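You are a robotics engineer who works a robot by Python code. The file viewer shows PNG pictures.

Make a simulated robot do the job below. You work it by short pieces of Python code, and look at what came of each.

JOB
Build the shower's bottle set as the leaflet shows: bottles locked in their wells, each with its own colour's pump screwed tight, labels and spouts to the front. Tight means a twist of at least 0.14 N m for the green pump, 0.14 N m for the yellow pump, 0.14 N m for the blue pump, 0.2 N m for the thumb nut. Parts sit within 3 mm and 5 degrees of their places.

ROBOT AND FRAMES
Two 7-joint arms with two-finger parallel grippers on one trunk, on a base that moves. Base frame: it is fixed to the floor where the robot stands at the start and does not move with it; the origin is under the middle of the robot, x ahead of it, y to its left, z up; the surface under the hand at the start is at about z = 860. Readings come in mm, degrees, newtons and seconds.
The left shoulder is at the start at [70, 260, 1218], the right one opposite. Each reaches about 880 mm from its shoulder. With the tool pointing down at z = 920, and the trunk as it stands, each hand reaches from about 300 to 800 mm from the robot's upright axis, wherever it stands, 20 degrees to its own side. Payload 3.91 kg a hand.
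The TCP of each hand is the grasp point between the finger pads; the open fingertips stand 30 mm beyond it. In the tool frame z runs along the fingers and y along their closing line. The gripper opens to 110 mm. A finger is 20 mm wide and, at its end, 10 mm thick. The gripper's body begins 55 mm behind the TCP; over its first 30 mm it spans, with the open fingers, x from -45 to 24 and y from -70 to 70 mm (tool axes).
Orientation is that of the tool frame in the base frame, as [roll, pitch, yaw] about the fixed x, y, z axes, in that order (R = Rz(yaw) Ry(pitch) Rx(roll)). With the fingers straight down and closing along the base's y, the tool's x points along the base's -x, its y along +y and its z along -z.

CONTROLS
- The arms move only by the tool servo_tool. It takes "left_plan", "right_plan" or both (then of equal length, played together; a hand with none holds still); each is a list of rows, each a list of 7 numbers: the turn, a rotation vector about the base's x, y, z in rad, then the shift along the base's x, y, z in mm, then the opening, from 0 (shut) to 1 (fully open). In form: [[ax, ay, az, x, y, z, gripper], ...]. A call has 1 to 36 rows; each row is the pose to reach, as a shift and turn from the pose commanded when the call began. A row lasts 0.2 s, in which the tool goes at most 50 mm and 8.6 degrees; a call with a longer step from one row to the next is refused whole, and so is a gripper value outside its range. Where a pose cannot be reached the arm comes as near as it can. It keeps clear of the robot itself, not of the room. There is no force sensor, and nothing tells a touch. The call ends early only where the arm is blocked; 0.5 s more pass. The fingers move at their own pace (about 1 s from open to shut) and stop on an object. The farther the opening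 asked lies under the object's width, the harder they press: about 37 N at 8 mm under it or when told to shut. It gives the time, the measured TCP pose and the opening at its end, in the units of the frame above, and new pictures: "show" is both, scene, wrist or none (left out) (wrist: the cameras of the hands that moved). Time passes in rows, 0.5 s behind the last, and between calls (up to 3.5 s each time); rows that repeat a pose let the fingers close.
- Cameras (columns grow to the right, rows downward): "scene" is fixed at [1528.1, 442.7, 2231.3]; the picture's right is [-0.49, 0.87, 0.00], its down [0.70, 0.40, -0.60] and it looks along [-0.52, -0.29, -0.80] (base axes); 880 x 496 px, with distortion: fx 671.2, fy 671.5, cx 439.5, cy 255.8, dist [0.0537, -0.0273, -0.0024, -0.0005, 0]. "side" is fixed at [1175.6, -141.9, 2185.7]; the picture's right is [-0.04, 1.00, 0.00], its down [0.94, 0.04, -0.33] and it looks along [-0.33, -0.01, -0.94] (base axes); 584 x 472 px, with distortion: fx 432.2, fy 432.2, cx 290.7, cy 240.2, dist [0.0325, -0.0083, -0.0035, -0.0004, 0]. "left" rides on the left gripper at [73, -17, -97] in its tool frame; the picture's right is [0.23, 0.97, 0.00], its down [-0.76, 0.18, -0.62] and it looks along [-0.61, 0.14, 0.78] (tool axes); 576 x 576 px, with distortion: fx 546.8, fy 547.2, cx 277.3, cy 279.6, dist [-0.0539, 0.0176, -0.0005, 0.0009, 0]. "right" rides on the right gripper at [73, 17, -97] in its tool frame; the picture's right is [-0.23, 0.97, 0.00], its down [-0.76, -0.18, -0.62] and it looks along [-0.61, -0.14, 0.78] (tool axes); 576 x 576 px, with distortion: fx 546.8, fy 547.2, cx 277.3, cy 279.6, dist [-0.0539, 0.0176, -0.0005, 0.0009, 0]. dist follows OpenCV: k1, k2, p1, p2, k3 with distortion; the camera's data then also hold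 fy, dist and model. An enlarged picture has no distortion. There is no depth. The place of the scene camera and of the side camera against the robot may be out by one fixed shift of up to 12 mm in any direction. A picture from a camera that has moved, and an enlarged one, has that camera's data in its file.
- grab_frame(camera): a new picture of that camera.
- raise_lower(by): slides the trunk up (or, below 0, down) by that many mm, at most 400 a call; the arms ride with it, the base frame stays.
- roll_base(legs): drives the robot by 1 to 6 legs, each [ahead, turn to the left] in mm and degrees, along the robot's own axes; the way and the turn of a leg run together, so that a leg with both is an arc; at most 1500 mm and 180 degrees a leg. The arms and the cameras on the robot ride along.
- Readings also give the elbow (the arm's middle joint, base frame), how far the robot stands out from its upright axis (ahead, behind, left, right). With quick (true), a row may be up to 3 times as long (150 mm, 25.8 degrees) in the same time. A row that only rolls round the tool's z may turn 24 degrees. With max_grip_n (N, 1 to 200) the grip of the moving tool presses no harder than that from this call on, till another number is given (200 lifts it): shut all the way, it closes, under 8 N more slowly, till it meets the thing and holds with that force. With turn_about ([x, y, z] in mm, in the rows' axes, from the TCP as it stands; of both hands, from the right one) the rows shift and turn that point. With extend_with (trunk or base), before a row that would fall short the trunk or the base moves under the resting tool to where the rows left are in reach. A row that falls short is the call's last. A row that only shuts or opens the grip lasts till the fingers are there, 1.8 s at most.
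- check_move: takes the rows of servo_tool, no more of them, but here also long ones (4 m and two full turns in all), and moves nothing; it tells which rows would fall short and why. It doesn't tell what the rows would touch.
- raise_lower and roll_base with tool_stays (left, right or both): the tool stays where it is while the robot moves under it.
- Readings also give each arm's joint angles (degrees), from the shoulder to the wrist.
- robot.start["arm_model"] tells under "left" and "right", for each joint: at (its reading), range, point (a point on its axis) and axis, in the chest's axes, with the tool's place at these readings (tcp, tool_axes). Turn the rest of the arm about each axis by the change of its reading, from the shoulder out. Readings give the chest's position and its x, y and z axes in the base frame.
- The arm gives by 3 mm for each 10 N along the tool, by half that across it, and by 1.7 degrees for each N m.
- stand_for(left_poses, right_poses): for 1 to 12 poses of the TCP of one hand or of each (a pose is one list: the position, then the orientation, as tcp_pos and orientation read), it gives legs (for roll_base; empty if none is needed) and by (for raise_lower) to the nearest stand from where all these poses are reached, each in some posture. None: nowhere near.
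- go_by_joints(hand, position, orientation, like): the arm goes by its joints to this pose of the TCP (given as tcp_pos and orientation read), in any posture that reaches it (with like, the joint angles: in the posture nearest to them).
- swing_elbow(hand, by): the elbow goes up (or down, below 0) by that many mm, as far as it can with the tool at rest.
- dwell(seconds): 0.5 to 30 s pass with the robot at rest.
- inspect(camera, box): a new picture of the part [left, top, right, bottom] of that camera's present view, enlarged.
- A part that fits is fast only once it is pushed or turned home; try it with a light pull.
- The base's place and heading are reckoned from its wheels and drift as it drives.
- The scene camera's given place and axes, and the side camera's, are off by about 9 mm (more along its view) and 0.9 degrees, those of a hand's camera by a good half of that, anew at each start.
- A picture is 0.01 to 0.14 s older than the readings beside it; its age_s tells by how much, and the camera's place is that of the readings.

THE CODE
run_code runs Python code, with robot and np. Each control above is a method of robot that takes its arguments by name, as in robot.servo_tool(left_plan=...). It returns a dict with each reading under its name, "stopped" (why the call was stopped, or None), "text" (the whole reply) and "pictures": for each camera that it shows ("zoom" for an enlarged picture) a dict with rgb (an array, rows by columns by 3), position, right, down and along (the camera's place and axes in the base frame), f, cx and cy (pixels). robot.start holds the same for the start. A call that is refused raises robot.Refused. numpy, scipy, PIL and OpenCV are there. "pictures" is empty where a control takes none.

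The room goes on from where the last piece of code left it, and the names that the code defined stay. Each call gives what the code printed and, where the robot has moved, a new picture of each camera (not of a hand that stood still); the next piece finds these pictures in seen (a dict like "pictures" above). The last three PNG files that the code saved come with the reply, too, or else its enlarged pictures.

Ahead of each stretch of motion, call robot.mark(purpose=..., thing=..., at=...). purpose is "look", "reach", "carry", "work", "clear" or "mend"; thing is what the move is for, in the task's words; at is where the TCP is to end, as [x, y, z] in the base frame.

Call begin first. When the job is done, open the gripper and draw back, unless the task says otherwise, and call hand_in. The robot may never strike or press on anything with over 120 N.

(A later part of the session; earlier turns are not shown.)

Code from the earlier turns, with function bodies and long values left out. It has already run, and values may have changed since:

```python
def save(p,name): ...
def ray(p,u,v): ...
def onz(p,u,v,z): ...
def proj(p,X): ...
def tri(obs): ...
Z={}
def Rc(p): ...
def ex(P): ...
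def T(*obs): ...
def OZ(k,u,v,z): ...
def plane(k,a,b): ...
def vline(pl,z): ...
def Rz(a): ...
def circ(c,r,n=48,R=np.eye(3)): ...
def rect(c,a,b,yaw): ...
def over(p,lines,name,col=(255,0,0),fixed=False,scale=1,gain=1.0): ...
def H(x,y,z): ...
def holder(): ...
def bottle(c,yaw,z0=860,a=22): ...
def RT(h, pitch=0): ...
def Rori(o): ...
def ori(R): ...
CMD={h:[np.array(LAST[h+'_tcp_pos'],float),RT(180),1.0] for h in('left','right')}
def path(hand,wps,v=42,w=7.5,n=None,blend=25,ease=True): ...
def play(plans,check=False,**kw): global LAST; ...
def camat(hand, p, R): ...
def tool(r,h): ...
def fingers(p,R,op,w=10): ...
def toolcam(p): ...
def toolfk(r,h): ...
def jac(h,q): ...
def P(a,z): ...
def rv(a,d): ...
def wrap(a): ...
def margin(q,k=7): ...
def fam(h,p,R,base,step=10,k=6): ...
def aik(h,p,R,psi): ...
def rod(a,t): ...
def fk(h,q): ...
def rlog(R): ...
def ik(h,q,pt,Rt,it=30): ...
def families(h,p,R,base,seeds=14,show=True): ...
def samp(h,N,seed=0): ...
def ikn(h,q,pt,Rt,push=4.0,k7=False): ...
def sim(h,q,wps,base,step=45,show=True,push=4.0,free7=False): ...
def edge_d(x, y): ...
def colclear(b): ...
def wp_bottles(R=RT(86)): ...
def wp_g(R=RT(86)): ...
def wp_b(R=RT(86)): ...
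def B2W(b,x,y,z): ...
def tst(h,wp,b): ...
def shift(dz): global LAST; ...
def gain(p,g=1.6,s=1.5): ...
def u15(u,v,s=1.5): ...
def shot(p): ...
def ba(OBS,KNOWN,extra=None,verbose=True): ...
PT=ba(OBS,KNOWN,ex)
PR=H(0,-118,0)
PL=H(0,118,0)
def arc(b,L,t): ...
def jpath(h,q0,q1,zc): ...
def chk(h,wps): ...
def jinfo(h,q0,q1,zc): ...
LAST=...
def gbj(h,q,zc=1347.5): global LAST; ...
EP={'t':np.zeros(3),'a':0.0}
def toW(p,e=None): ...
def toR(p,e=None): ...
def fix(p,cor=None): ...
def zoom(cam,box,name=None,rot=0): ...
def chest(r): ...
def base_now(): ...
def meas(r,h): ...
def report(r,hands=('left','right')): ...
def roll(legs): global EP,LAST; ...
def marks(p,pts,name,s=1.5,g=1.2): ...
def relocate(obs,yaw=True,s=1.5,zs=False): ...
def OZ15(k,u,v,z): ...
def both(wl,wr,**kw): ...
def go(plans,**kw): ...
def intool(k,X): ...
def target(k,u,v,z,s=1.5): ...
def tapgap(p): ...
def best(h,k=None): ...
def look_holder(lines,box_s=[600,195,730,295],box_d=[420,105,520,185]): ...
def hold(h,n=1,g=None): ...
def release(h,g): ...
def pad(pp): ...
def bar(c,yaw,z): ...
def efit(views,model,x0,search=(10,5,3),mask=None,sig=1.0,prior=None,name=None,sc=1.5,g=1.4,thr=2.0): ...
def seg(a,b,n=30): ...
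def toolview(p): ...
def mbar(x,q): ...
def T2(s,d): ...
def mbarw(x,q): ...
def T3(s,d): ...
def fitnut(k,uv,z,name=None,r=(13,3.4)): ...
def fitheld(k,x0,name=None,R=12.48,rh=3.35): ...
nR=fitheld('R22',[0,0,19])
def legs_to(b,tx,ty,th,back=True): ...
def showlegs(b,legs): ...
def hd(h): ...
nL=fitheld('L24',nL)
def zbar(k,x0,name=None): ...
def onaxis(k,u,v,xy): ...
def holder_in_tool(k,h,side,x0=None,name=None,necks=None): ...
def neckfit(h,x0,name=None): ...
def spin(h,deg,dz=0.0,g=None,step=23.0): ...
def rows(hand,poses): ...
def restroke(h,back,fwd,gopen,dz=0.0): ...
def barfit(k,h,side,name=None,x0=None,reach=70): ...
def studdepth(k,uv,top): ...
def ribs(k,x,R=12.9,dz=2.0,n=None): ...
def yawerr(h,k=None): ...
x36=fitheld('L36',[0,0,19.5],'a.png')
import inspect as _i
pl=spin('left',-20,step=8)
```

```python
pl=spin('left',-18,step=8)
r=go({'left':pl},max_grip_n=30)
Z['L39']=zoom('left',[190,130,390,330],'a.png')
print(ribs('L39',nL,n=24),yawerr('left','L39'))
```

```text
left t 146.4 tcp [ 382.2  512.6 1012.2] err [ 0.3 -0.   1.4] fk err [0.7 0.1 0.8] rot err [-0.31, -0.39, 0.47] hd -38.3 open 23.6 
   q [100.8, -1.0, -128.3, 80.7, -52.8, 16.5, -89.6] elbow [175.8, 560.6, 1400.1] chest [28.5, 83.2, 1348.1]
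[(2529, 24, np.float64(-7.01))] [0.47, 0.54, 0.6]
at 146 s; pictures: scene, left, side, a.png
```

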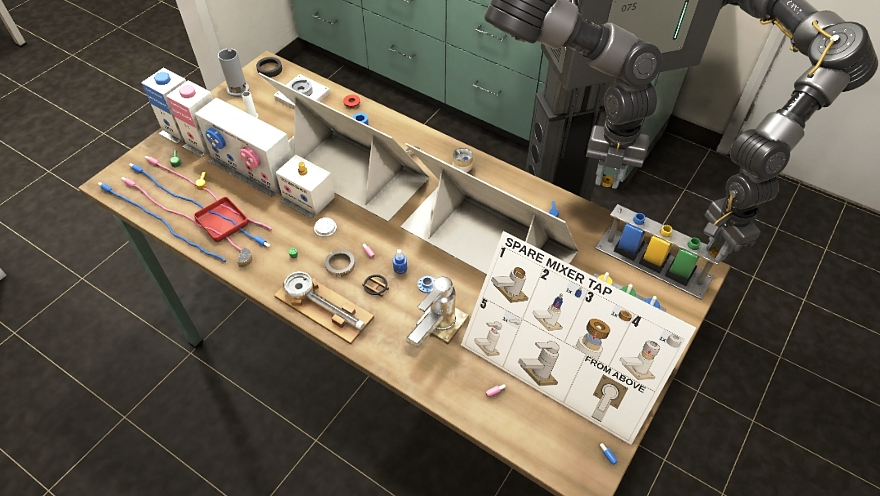

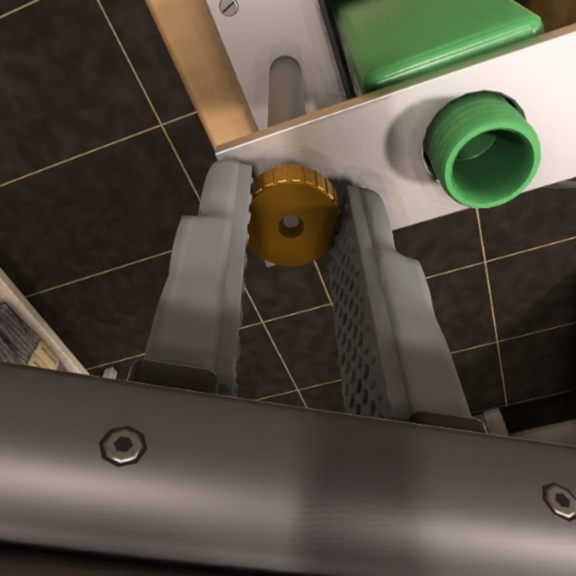

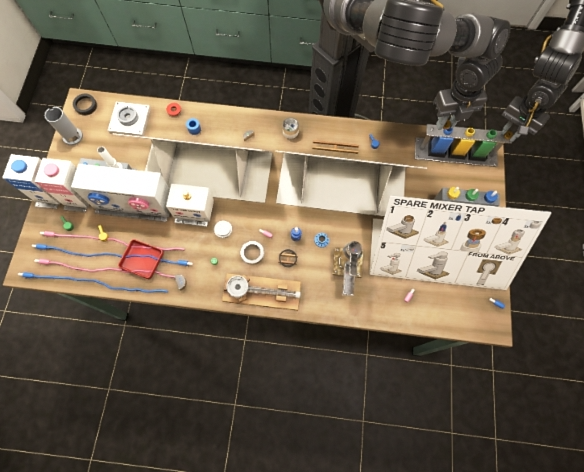

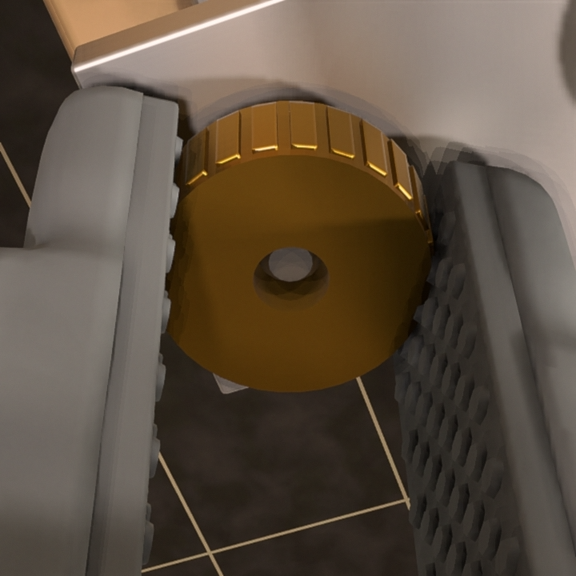

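```python
print(PR,PL,EP,hd('right'),hd('left'))
print({k:np.round(v,1).tolist() for k,v in PT.items()})
```

```text
[367.9 276.4   0. ] [384.7 511.8   0. ] {'t': array([-3.4, -0.7,  0. ]), 'a': np.float64(-0.6566444609065979)} -167.39164056269368 -38.72585232454419
{'ytip': [596.3, 322.5, 1027.7], 'gtip': [600.5, 377.4, 1027.5], 'btip': [604.4, 432.2, 1027.6], 'scrFL': [418.7, 522.6, 864.9], 'scrFR': [399.8, 261.6, 864.9], 'scrNL': [353.1, 526.7, 864.8], 'postR': [367.9, 276.1, 986.8], 'postL': [384.7, 512.1, 986.7], 'nut1': [870.3, -434.4, 873.5], 'shhole': [890.7, -316.4, 889.0], 'bring': [786.5, -167.5, 872.2], 'board': [860.3, -123.8, 865.1], 'ring': [773.6, -281.5, 876.4], 'board2': [931.8, -362.7, 865.1], 'board3': [948.0, -129.6, 865.1], 'st1': [578.9, 285.5, 862.9], 'st2': [607.7, 283.3, 865.0], 'st3': [591.9, 471.0, 864.7], 'ydip': [595.2, 322.5, 884.5], 'gdip': [599.3, 377.0, 884.7], 'bdip': [604.1, 432.2, 883.5], 'yneck2': [376.6, 394.2, 991.4], 'tapscr1': [751.8, -10.4, 873.0], 'tapscr2': [758.2, 61.7, 873.3], 'tapscr3': [824.2, -15.7, 873.2], 'tapscr4': [828.9, 55.9, 872.0], 'spb': [361.4, 114.9, 875.7], 'nut2': [410.4, -777.6, 874.0], 'tube top': [512.1, -749.8, 1014.9], 'grey top': [379.5, -934.6, 989.6], 'leaf2 R': [521.9, -670.0, 1121.9], 'leaf2 L': [552.6, -251.2, 1124.8], 'wb1': [350.5, -802.6, 879.0], 'wb2': [249.9, -794.5, 879.8], 'wb3': [256.3, -693.8, 878.7], 'wbhole': [306.8, -745.0, 895.5], 'doser c1': [564.8, -808.3, 1014.7], 'doser c2': [583.5, -560.4, 1018.7], 'pinkcap': [598.6, -869.9, 1040.3], 'spg': [713.2, -877.6, 876.3], 'spy': [741.4, -761.1, 872.8], 'spg tip': [682.4, -904.0, 873.4], 'spy tip': [708.2, -777.2, 874.3], 'brass': [628.2, -486.0, 985.4], 'rv2': [644.8, -902.4, 859.3], 'rv3': [650.2, -847.9, 861.2], 'rv4': [652.2, -800.5,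 858.4], 'pump blue': [663.4, -753.7, 962.5], 'pump pink': [667.9, -632.4, 960.3], 'nB': [370.9, 326.1, 991.5], 'nY': [375.7, 393.8, 992.3], 'nG': [379.9, 462.1, 991.1], 'wb4': [356.9, -701.9, 877.9], 'cart': [707.3, -145.4, 930.7]}
at 146 s; pictures: none, as the robot has not moved
```

```python
robot.mark(purpose='clear',thing='left thumb nut',at=[175,555,1210])
c=[CMD['left'][0].copy(),CMD['left'][1].copy(),CMD['left'][2]]
rl=release('left',0.36)
pl=rl+path('left',[(P(c[0][:2],1075),None,0.4),(P((330,550),1170),RT(-20),0.45),(P((175,555),1210),RT(10),0.45)])
CMD['left']=c
pr=path('right',[(P((385,268),1130),RT(-160),0),(P((366.5,276.0),1085),RT(-155),0),(P((366.5,276.0),1048),RT(-155),0)],v=28)
b=base_now();print(b)
sim('right',np.array(LAST['right_joint angles']),[(p[0],p[1]) for p in pr[::3]+pr[-1:]],b)
sim('left',np.array(LAST['left_joint angles']),[(p[0],p[1]) for p in pl[::3]+pl[-1:]],b)
print(len(pl),len(pr))
```

```text
(np.float64(26.036916970491184), np.float64(82.1454941244385), np.float64(44.99565890870043), np.float64(1348.1))
[ 470.9  249.6 1190.3] -167 q [ 130.   26. -124.  126.  -57.   20. -143.] elbow [ 558.   49. 1559.] err 0.0 margin 18
[ 407.6  263.2 1145.9] -162 q [ 123.   17. -121.  131.  -55.   12. -135.] elbow [ 545.  113. 1537.] err 0.0 margin 13
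[ 368.5  275.1 1081.2] -155 q [ 113.    9. -122.  129.  -54.    2. -135.] elbow [ 532.  175. 1484.] err 0.0 margin 14
[ 366.5  276.  1048. ] -155 q [ 109.    8. -124.  128.  -54.   -3. -137.] elbow [ 534.  188. 1452.] err 0.0 margin 16
[ 381.9  512.6 1010.8] -39 q [ 100.   -1. -127.   80.  -54.   16.  -91.] elbow [ 179.  559. 1397.] err 0.1 margin 20
[ 369.4  521.6 1097.9] -34 q [ 109.    3. -122.   87.  -60.   21.  -86.] elbow [ 151.  570. 1458.] err 0.0 margin 23
[ 297.3  551.1 1178.4] -14 q [ 119.   16. -119.  101.  -65.   24.  -65.] elbow [  71.  604. 1518.] err 0.0 margin 19
[ 187.5  554.6 1206.8] 8 q [ 128.   30. -120.  122.  -65.   23.  -39.] elbow [ -32.  630. 1546.] err 0.0 margin 19
[ 175.  555. 1210.] 10 q [ 130.   32. -120.  125.  -65.   23.  -36.] elbow [ -44.  631. 1550.] err 0.0 margin 19
11 9
at 146 s; pictures: none, as the robot has not moved
```

```python
pr=path('right',[(P((385,268),1130),RT(-146),0),(P((366.5,276.0),1085),RT(-135),0),(P((366.5,276.0),1048),RT(-132),0)],v=28,n=len(pl))
robot.mark(purpose='carry',thing='right thumb nut',at=[367,276,1048])
r=go({'left':pl,'right':pr})
Z['R40']=zoom('right',[190,80,390,280],'a.png')
```

```text
left t 149.6 tcp [ 174.7  555.  1209.1] err [-0.3 -0.  -0.9] fk err [ 0.3 -0.1  0. ] rot err [0.46, -0.32, 0.04] hd 10.0 open 49.2 
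   q [126.5, 33.3, -115.0, 124.6, -69.8, 22.0, -36.3] elbow [-47.8, 640.8, 1533.9] chest [27.8, 83.0, 1346.8]
right t 149.6 tcp [ 366.8  276.5 1047.9] err [ 0.3  0.5 -0.1] fk err [-0.7 -0.8 -0.2] rot err [-0.3, 0.27, -0.16] hd -132.2 open 23.7 
   q [110.1, 6.8, -125.8, 127.6, -51.7, -2.3, -159.4] elbow [529.4, 197.8, 1461.1] chest [27.8, 83.0, 1346.8]
at 150 s; pictures: scene, right, left, side, a.png
```

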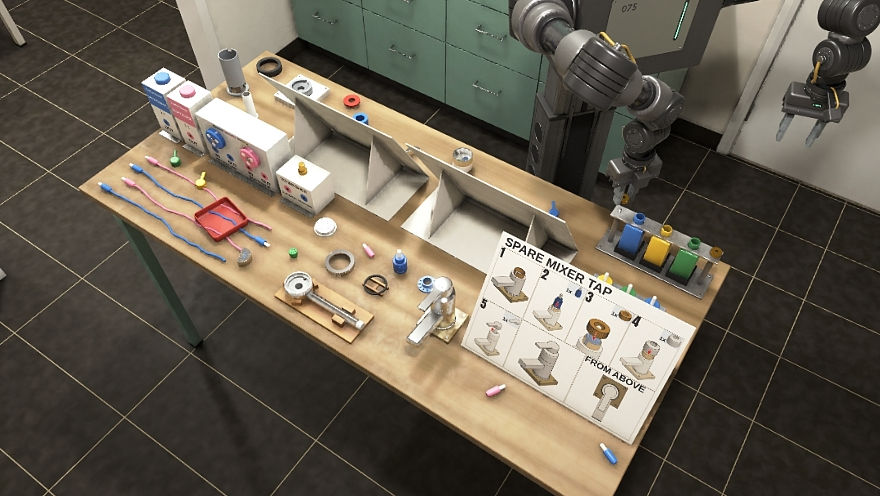

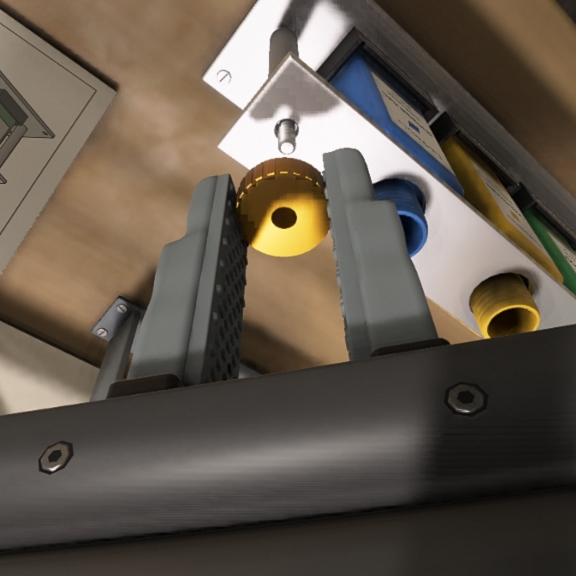

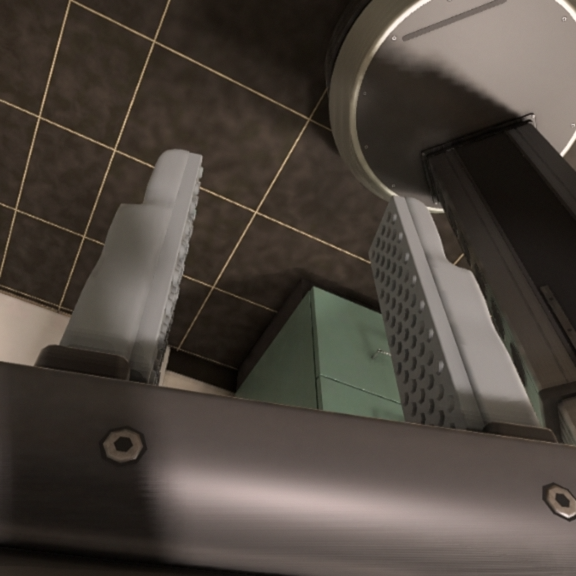

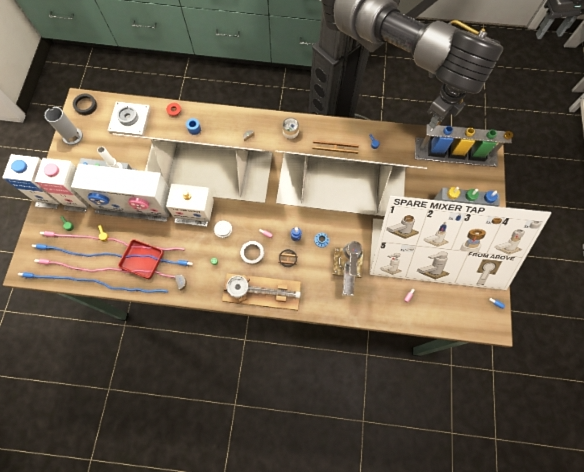

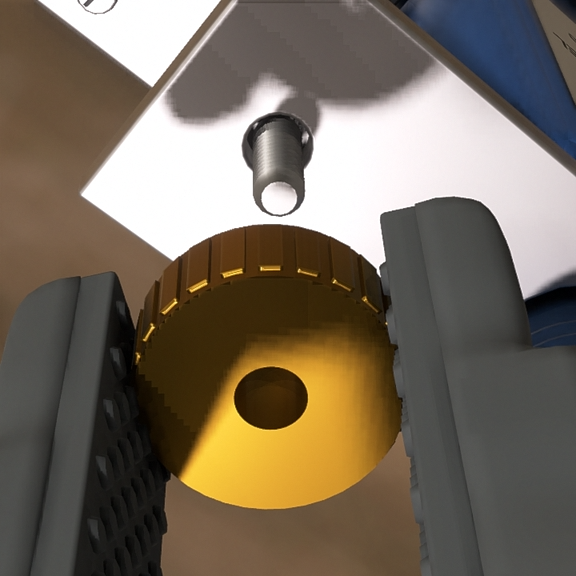

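```python
q=toolview(Z['R40'])
x=fitheld('R40',nR,'b.png');print(x)
for dz in(-1.4,0):
    s=onz(q,279,198.5,1047.9+dz-986.8);print(dz,s, 'world corr',CMD['right'][1]@np.array([s[0]-nR[0],s[1]-nR[1],0]))
print('stud world by cam',OZ('R40',279,198.5,986.8))
Z['S40']=zoom('scene',[575,160,685,260],'a.png')
print(ribs('R40',nR,n=24),yawerr('right','R40'))
```

```text
fit [-0.04, 0.01, 18.03] n 84 med 0.1
[-0.  0. 18.]
-1.4 [-0.6  1.4 59.7] world corr [-0.8  1.3  0. ]
0 [-1.3  1.3 61.1] world corr [-0.3  1.7  0. ]
stud world by cam [366.3 277.2 986.8]
[(1341, 24, np.float64(3.67))] [-0.16, -0.15, -0.07]
at 150 s; pictures: b.png, a.png
```

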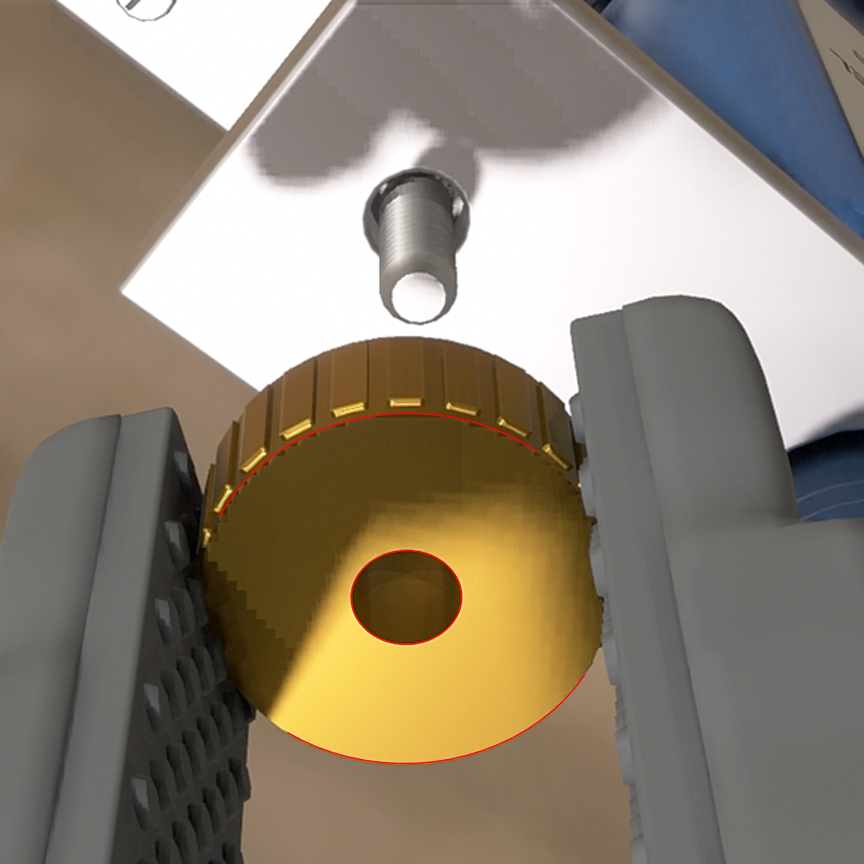

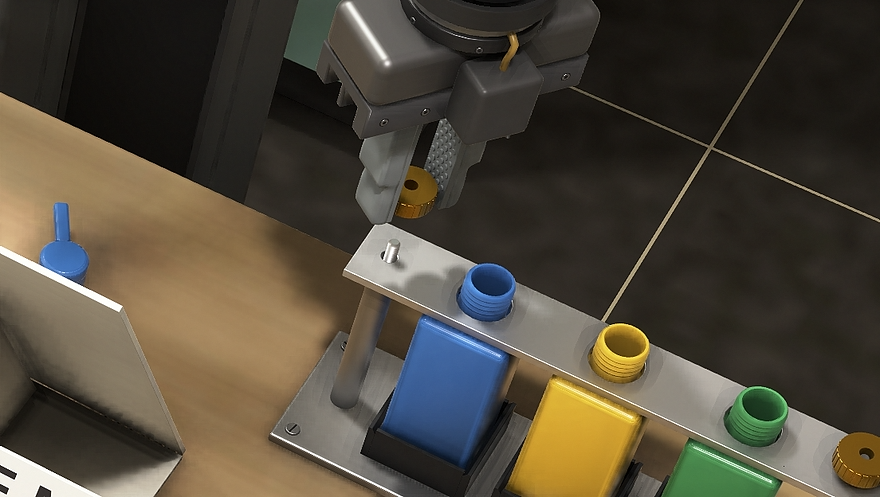

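```python
a=OZ('S40',393,243.5,986.8)
for dz in(-1.4,0):
    bb=OZ('S40',411,185,1047.9+dz-18.1);print(dz,a,bb,a-bb)
```

```text
-1.4 [369.  276.1 986.8] [ 368.5  275.6 1028.4] [  0.4   0.5 -41.6]
0 [369.  276.1 986.8] [ 369.9  275.8 1029.8] [ -0.9   0.4 -43. ]
at 150 s; pictures: none, as the robot has not moved
```

```python
xy=CMD['right'][0][:2]+[-0.5,1.2]
robot.mark(purpose='carry',thing='right thumb nut',at=[366,277,1010])
pr=path('right',[(P(xy,1032),None,0),(P(xy,1015.5),None,0)],v=10,blend=4)
r=go({'right':pr})
Z['R41']=zoom('right',[190,130,390,330],'a.png')
x=fitheld('R41',nR);print(x)
```

```text
right t 151.0 tcp [ 366.1  277.5 1015.4] err [ 0.1  0.3 -0.1] fk err [-0.8 -0.5 -0.4] rot err [-0.23, 0.34, -0.16] hd -132.2 open 23.7 
   q [105.4, 5.8, -127.8, 124.9, -51.4, -6.0, -161.2] elbow [534.8, 205.0, 1431.9] chest [27.7, 82.9, 1346.8]
fit [-0.16, -0.03, 18.23] n 84 med 0.22
[-0.2 -0.  18.2]
at 151 s; pictures: scene, right, side, a.png
```

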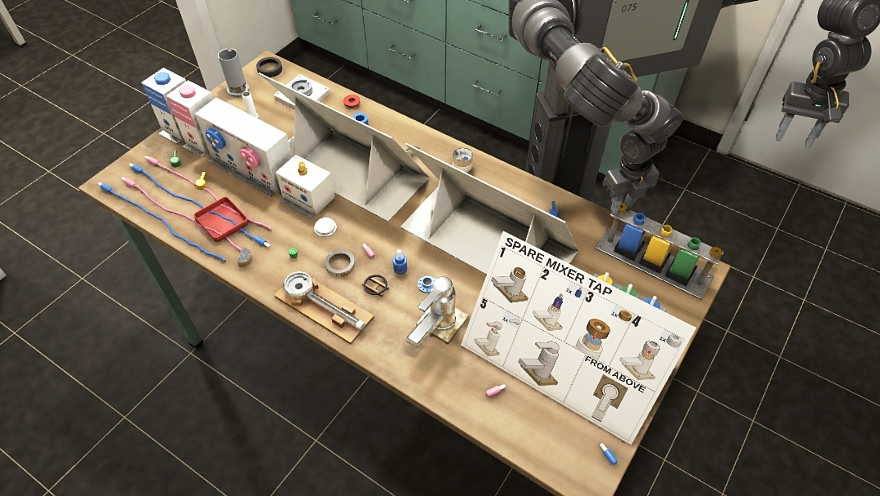

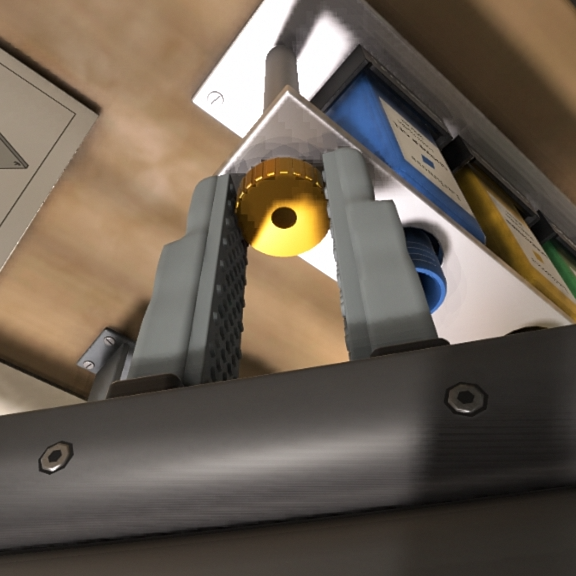

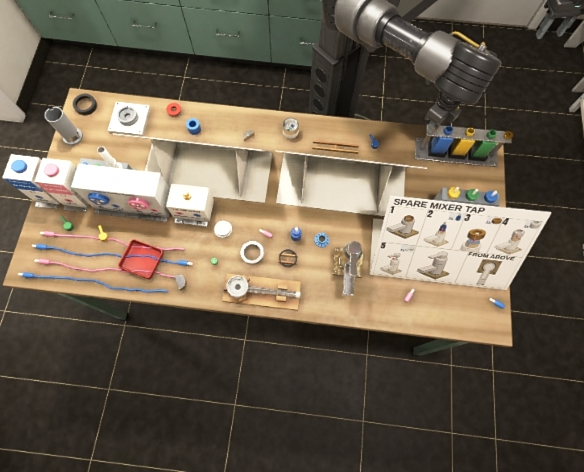

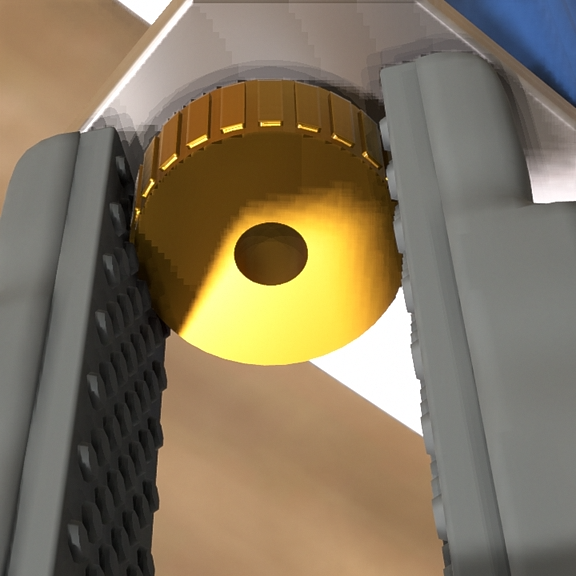

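```python
robot.mark(purpose='work',thing='right thumb nut',at=[366,277,1010])
c=[CMD['right'][0].copy(),CMD['right'][1].copy(),CMD['right'][2]]
pr=[(P(xy,1012),c[1],0),(P(xy,1009.6),c[1],0)]
CMD['right']=[pr[-1][0],c[1],0]
pr+=spin('right',-320)
CMD['right']=c
r=go({'right':pr})
Z['R42']=zoom('right',[190,130,390,330],'a.png')
x=fitheld('R42',nR);print(x,ribs('R42',x,n=24),yawerr('right','R42'))
```

```text
right t 154.8 tcp [ 365.4  277.4 1011.8] err [-0.6  0.2  2.2] fk err [-0.1 -1.   2.1] rot err [-0.1, 0.0, 0.04] hd -92.0 open 23.8 
   q [97.4, 10.3, -116.8, 124.4, -64.8, -7.7, 157.6] elbow [553.3, 190.0, 1380.1] chest [28.5, 82.6, 1346.2]
fit [-0.26, -0.06, 18.01] n 84 med 0.2
[-0.3 -0.1 18. ] [(2708, 24, np.float64(5.09))] [0.04, 0.02, 0.11]
at 155 s; pictures: scene, right, side, a.png
```

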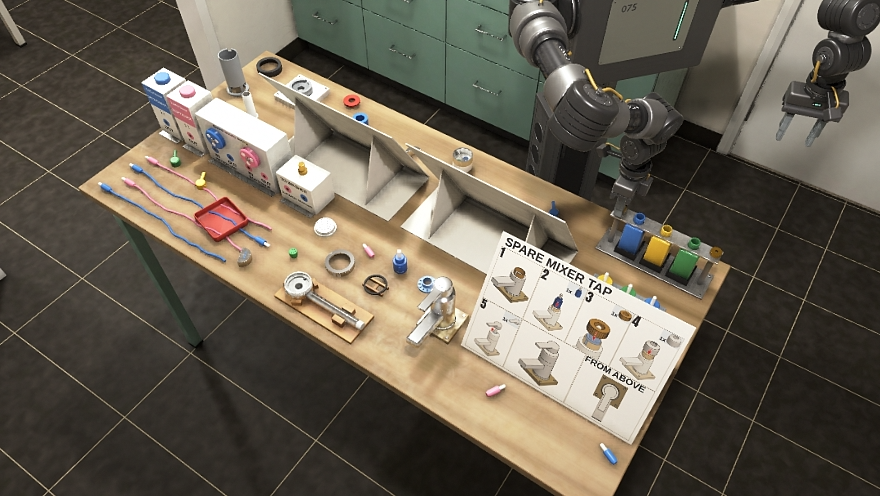

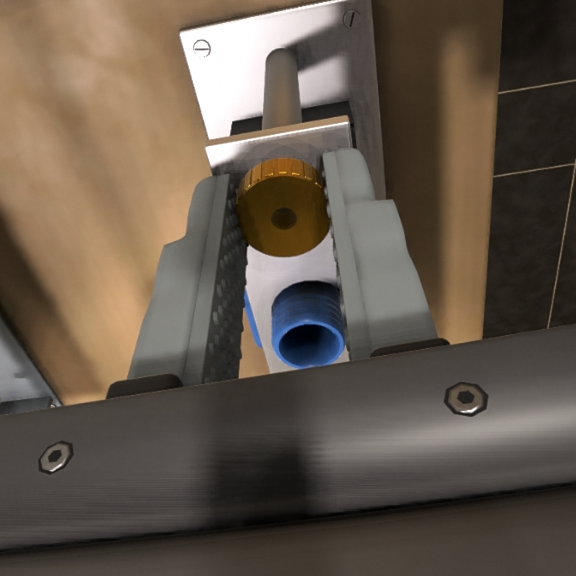

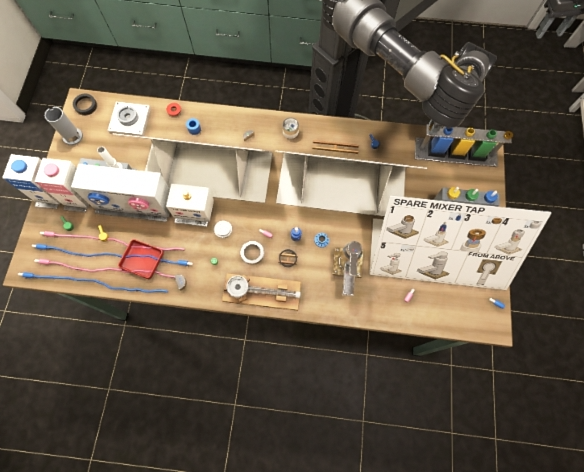

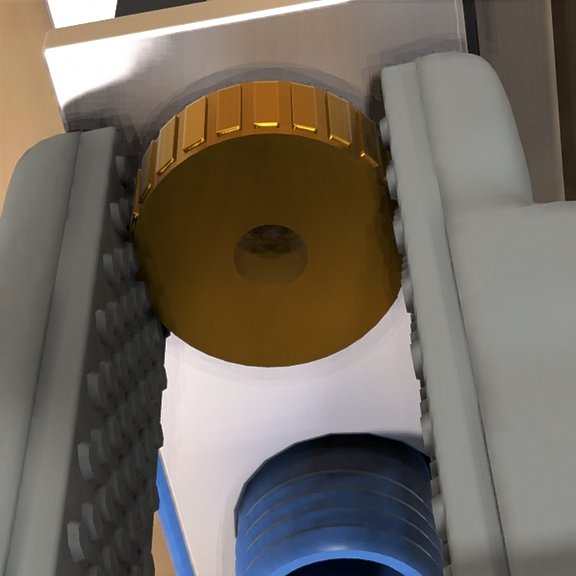

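```python
for i in range(3):
    pr=restroke('right',315,315,0.31)
    r=go({'right':pr})
    if r is None or r['stopped']: break
    k='R%d'%(43+i);Z[k]=zoom('right',[190,130,390,330],'a%d.png'%i)
    x=fitheld(k,[-0.2,0,17+i]);print(x,'nut top z',meas(LAST,'right')[0][2]-x[2],ribs(k,x,n=24),yawerr('right',k))
```

```text
right t 162.9 tcp [ 364.5  278.8 1008.4] err [-1.5  1.6 -1.2] fk err [-0.9  0.5  0.2] rot err [-0.19, 0.21, -0.26] hd -92.3 open 23.8 
   q [96.4, 10.5, -116.7, 123.8, -65.0, -8.2, 157.2] elbow [554.0, 192.4, 1376.7] chest [27.8, 84.2, 1349.7]
fit [0.89, -0.03, 15.89] n 84 med 0.25
[ 0.9 -0.  15.9] nut top z 992.5127954991768 [(2275, 24, np.float64(6.32))] [-0.26, -0.27, -0.33]
right t 171.0 tcp [ 364.4  278.6 1008.3] err [-1.6  1.4 -1.3] fk err [-2.4  0.5 -0.9] rot err [-0.1, 0.1, -0.36] hd -92.4 open 23.8 
   q [96.2, 10.4, -116.8, 123.8, -64.9, -8.6, 157.3] elbow [554.0, 192.4, 1376.7] chest [27.1, 83.9, 1350.0]
fit [0.49, -0.05, 16.87] n 84 med 0.24
[ 0.5 -0.1 16.9] nut top z 991.4339217025034 [(2318, 24, np.float64(7.13))] [-0.36, -0.3, -0.37]
right t 179.1 tcp [ 364.5  278.7 1008.2] err [-1.5  1.5 -1.4] fk err [-1.8  0.3 -1.3] rot err [0.01, 0.3, -0.06] hd -92.1 open 23.8 
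   q [96.6, 10.3, -117.4, 123.9, -64.2, -8.6, 157.1] elbow [553.4, 192.9, 1378.7] chest [27.4, 84.1, 1349.8]
fit [0.66, -0.05, 17.65] n 84 med 0.36
[ 0.7 -0.1 17.6] nut top z 990.5543230652733 [(2313, 24, np.float64(-7.08))] [-0.06, -0.09, -0.02]
at 179 s; pictures: scene, right, side, a0.png, a1.png, a2.png
```

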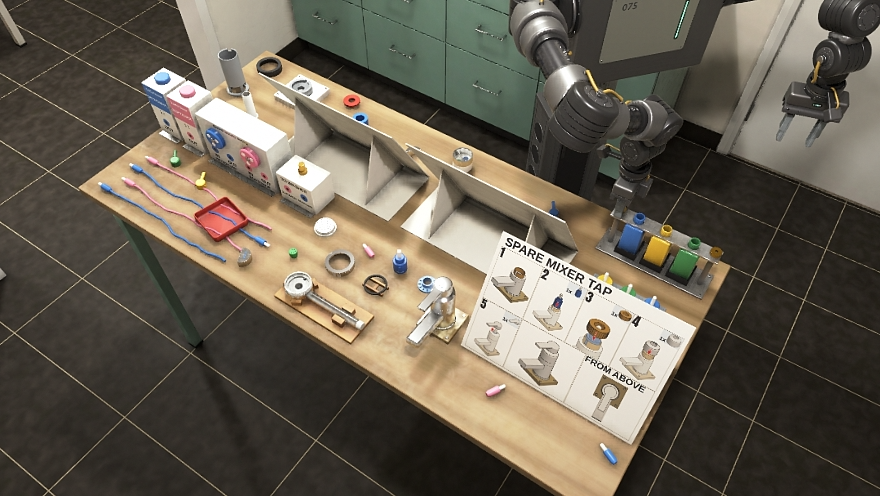

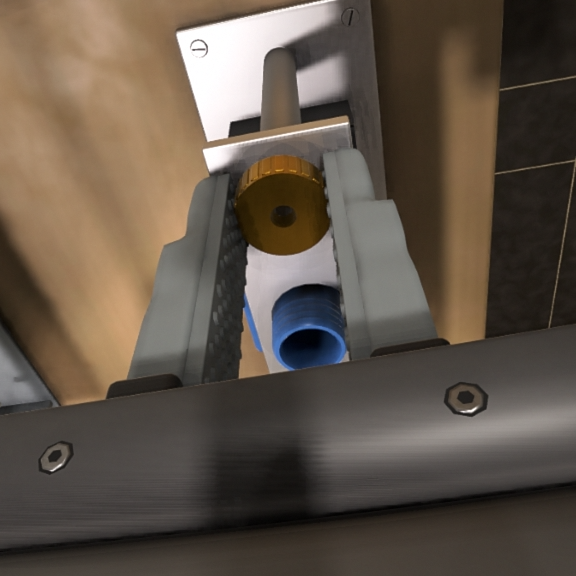

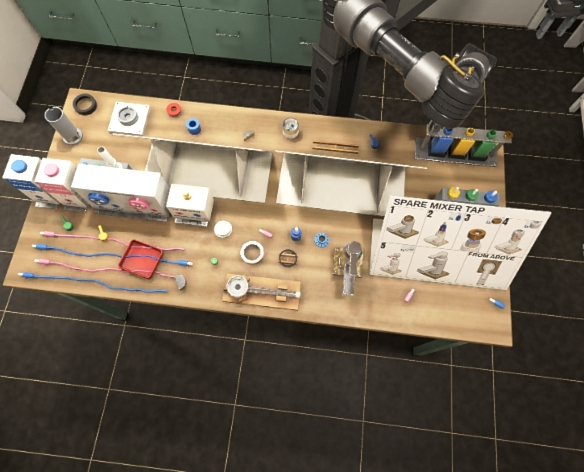

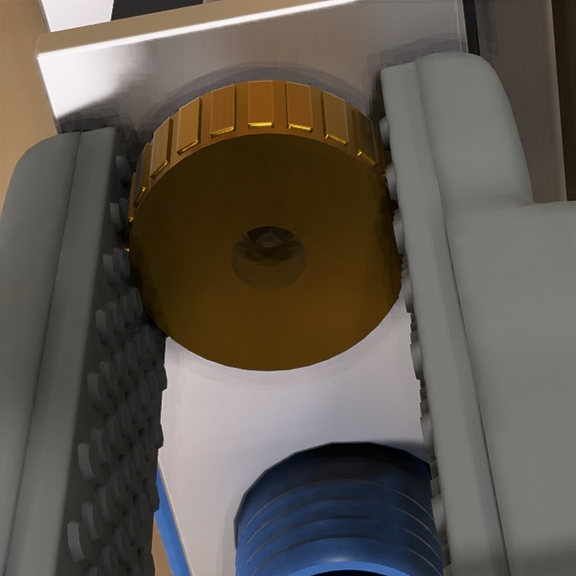

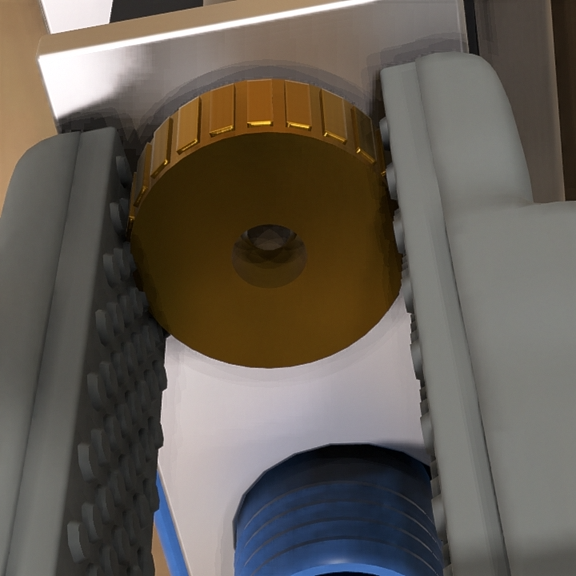

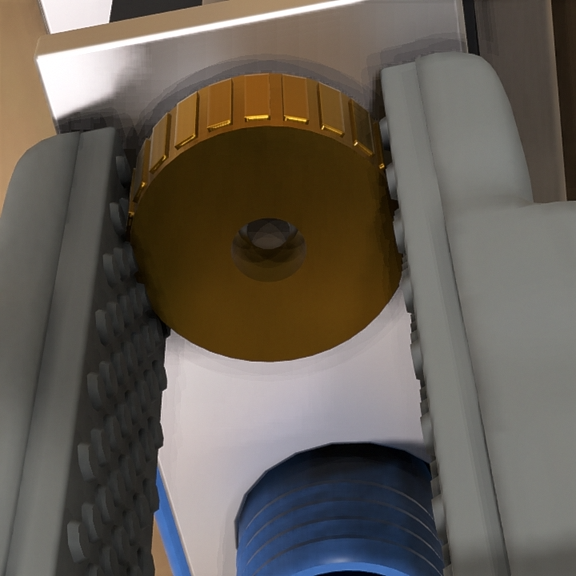

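```python
pr=restroke('right',240,222,0.31)
off=np.array([-0.7,0.4,0])
pr=[(p+off*min(1,i/4),R,g) for i,(p,R,g) in enumerate(pr)]
r=go({'right':pr},max_grip_n=30)
k='R46';Z[k]=zoom('right',[190,130,390,330],'a.png')
x=fitheld(k,[0.3,0,18.3]);print(x,'nut top z',meas(LAST,'right')[0][2]-x[2],ribs(k,x,n=24),yawerr('right',k))
```

```text
right t 185.5 tcp [ 365.4  276.2 1009.4] err [ 0.1 -1.4 -0.2] fk err [ 0.8 -1.  -0.5] rot err [-0.34, 0.11, 0.14] hd -73.9 open 23.4 
   q [97.5, 9.9, -117.8, 124.1, -63.8, -7.8, 139.3] elbow [552.2, 194.4, 1382.4] chest [29.6, 83.4, 1347.1]
fit [-0.58, -0.02, 17.78] n 84 med 0.35
[-0.6 -0.  17.8] nut top z 991.6213979591129 [(2385, 24, np.float64(-6.63))] [0.14, 0.19, 0.16]
at 186 s; pictures: scene, right, side, a.png
```

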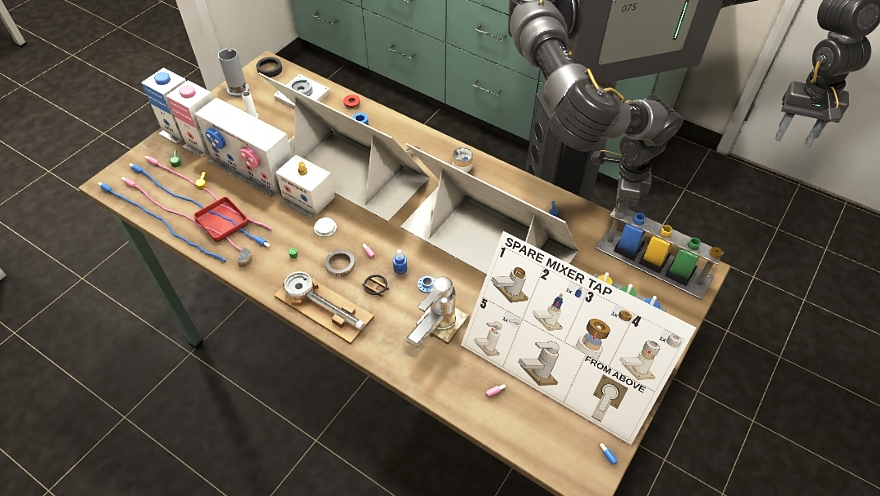

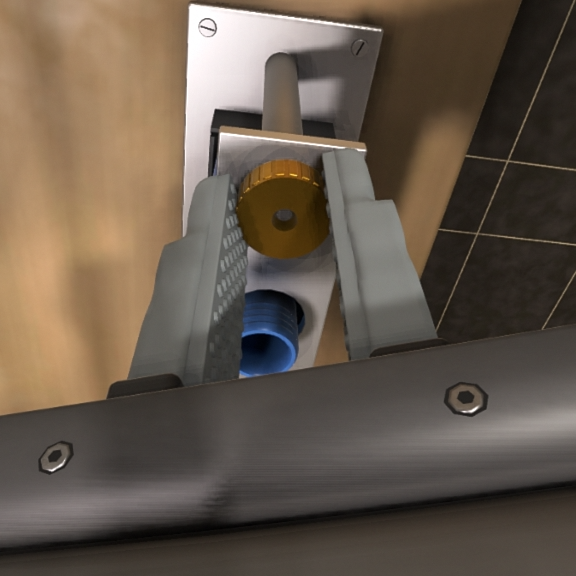

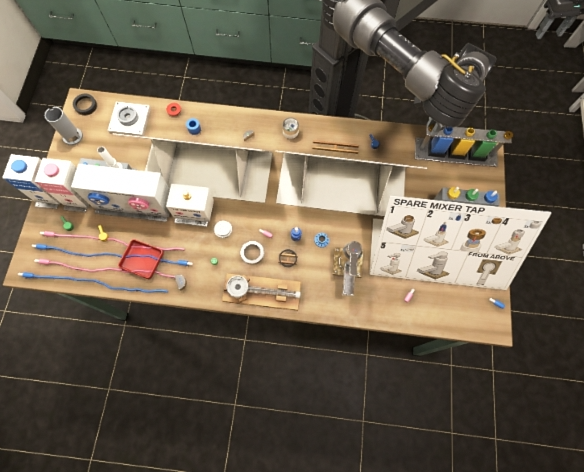

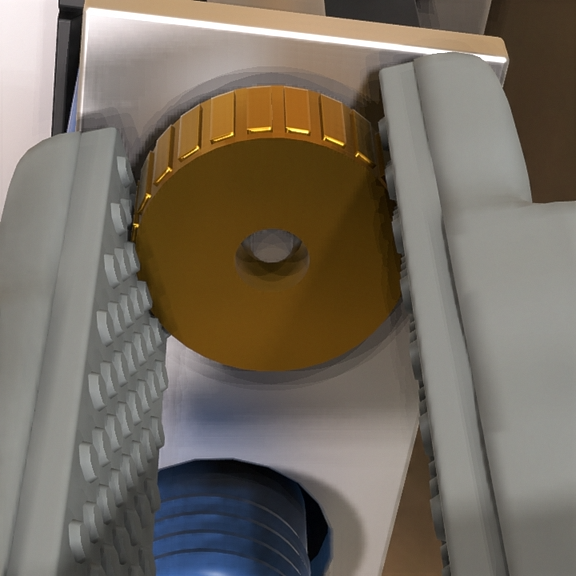

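```python
r=go({'right':spin('right',-22,step=9)})
k='R47';Z[k]=zoom('right',[190,130,390,330],'a.png')
x=fitheld(k,[-0.3,0,18.0]);print(x,'nut top z',meas(LAST,'right')[0][2]-x[2],ribs(k,x,n=24),yawerr('right',k))
```

```text
right t 186.8 tcp [ 365.3  276.6 1009.4] err [-0.  -1.  -0.2] fk err [ 0.9 -0.5 -0.7] rot err [-0.28, 0.23, 0.34] hd -95.7 open 23.4 
   q [96.5, 10.4, -116.4, 123.9, -65.3, -7.9, 160.9] elbow [555.0, 193.9, 1376.0] chest [29.9, 83.2, 1347.1]
fit [-0.17, -0.04, 17.96] n 84 med 0.32
[-0.2 -0.  18. ] nut top z 991.4394906742034 [(2297, 24, np.float64(-3.92))] [0.34, 0.29, 0.23]
at 187 s; pictures: scene, right, side, a.png
```

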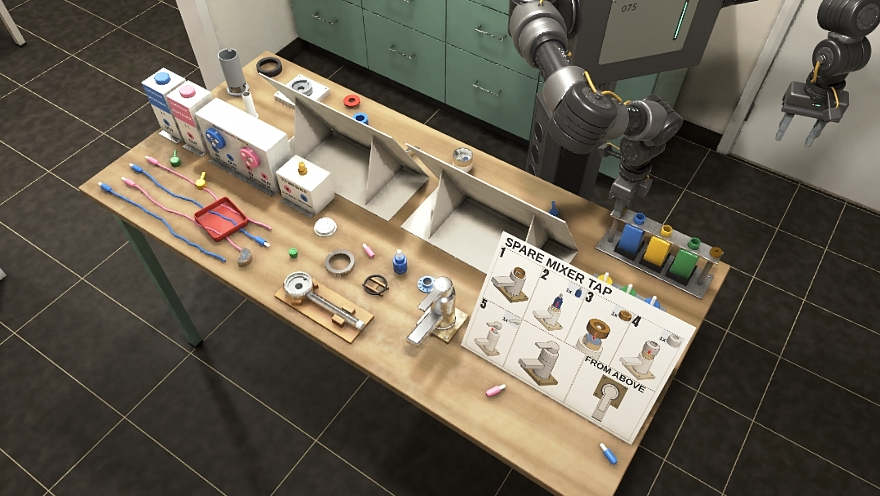

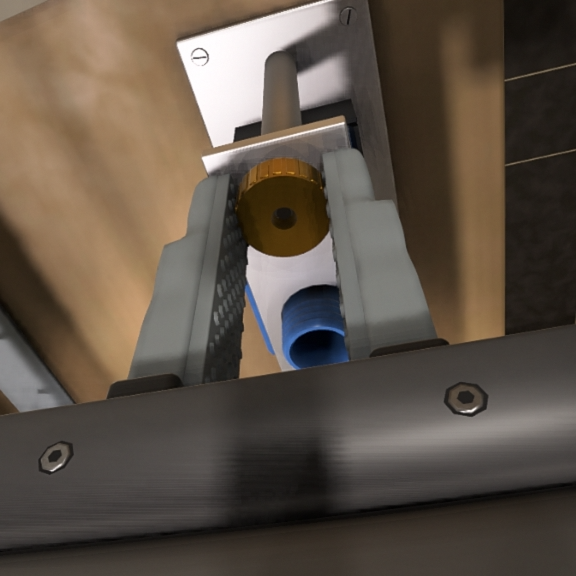

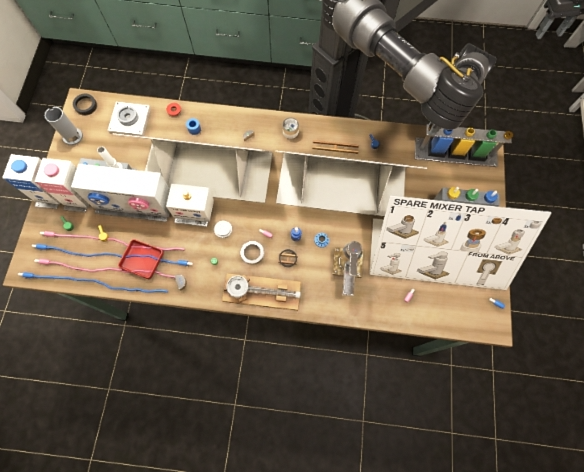

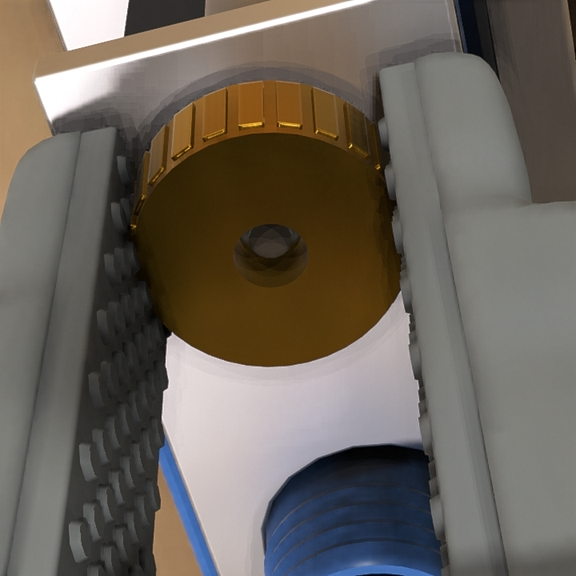

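```python
from PIL import Image
def crop(k,c,w=55,s=6,g=2.2):
    a=Z[k]['rgb'][int(c[1]-w):int(c[1]+w),int(c[0]-w):int(c[0]+w)].astype(float)
    return np.array(Image.fromarray(np.clip(a*g,0,255).astype(np.uint8)).resize((2*w*s//2,2*w*s//2),Image.BICUBIC))
ims=[]
for k,x0 in[('L36',nL),('L39',nL),('R45',[.7,0,17.6]),('R46',[-.5,0,17.8]),('R47',[-.2,0,18])]:
    x=fitheld(k,x0);q=toolview(Z[k]);c=proj(q,np.array([x[:3]]))[0]
    im=crop(k,c).copy()
    for d,col in[(3,(255,0,0)),(4,(0,255,0))]:
        for u,v in proj(q,circ(np.array(x[:3])+[0,0,d],2.0,24)):
            uu=int(round((u-int(c[0]-55)+.5)*3));vv=int(round((v-int(c[1]-55)+.5)*3))
            im[vv:vv+2,uu:uu+2]=col
    ims.append(im)
ims.append(ims[-1]*0)
save(np.vstack([np.hstack(ims[:3]),np.hstack(ims[3:])]),'a.png')
```

```text
fit [-0.37, -0.06, 20.75] n 83 med 0.25
Traceback (most recent call last):
  File "code109", line 8, in <module>
    im=crop(k,c).copy()
       ~~~~^^^^^
  File "code109", line 3, in crop
    a=Z[k]['rgb'][int(c[1]-w):int(c[1]+w),int(c[0]-w):int(c[0]+w)].astype(float)
                      ~^^^
IndexError: invalid index to scalar variable.
at 187 s; pictures: none, as the robot has not moved
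```

```python
ims=[]
for k,x0 in[('L36',nL),('L39',nL),('R45',[.7,0,17.6]),('R46',[-.5,0,17.8]),('R47',[-.2,0,18])]:
    x=fitheld(k,x0);q=toolview(Z[k]);c=np.ravel(proj(q,np.array(x[:3])))
    im=crop(k,c).copy()
    for d,col in[(3,(255,0,0)),(4,(0,255,0))]:
        for u,v in proj(q,circ(np.array(x[:3])+[0,0,d],2.0,24)):
            uu=int(round((u-int(c[0]-55)+.5)*3));vv=int(round((v-int(c[1]-55)+.5)*3))
            im[vv:vv+2,uu:uu+2]=col
    ims.append(im)
ims.append(ims[-1]*0)
save(np.vstack([np.hstack(ims[:3]),np.hstack(ims[3:])]),'a.png')
```

```text
fit [-0.37, -0.06, 20.75] n 83 med 0.25
fit [-0.38, -0.03, 20.7] n 82 med 0.27
fit [0.66, -0.05, 17.65] n 84 med 0.36
fit [-0.58, -0.02, 17.78] n 84 med 0.38
fit [-0.17, -0.04, 17.96] n 84 med 0.31
at 187 s; pictures: a.png
```

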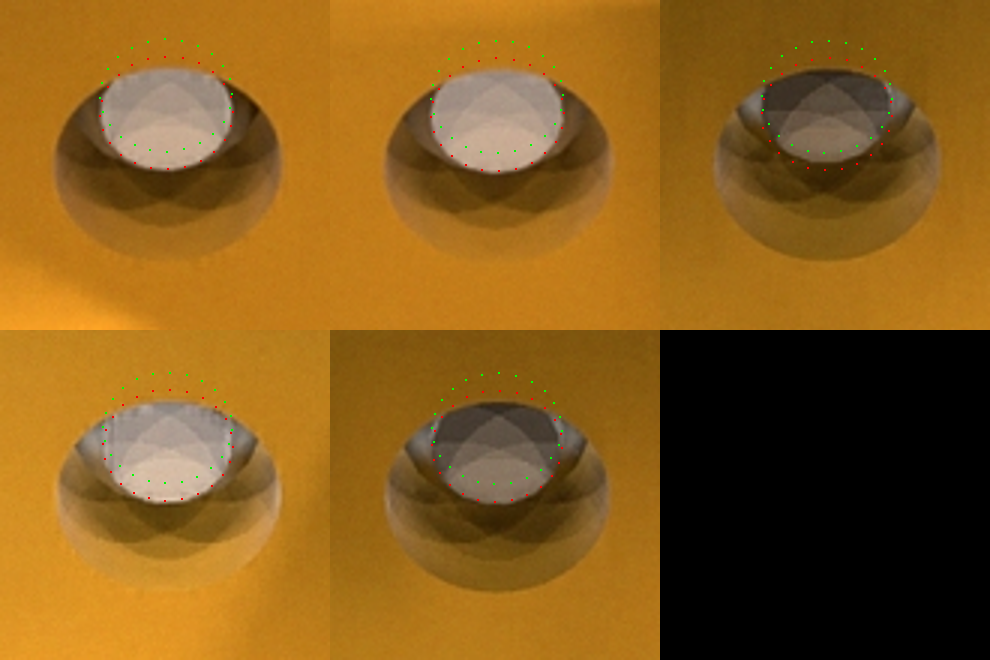

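```python
r=go({'right':spin('right',-8,step=9)})
k='R48';Z[k]=zoom('right',[190,130,390,330],'a.png')
x=fitheld(k,[-0.3,0,18.0]);print(x,'nut top z',meas(LAST,'right')[0][2]-x[2],ribs(k,x,n=24),yawerr('right',k))
```

```text
right t 187.6 tcp [ 365.2  277.7 1010.1] err [-0.1  0.1  0.5] fk err [-0.1 -0.3 -0.3] rot err [-0.24, 0.27, 0.24] hd -103.8 open 23.3 
   q [95.7, 10.4, -117.0, 123.2, -64.8, -8.7, 168.3] elbow [556.2, 190.7, 1375.5] chest [28.3, 83.0, 1354.4]
fit [0.58, -0.03, 17.98] n 84 med 0.38
[ 0.6 -0.  18. ] nut top z 992.1171069607235 [(2300, 24, np.float64(1.57))] [0.24, 0.13, 0.22]
at 188 s; pictures: scene, right, side, a.png
```

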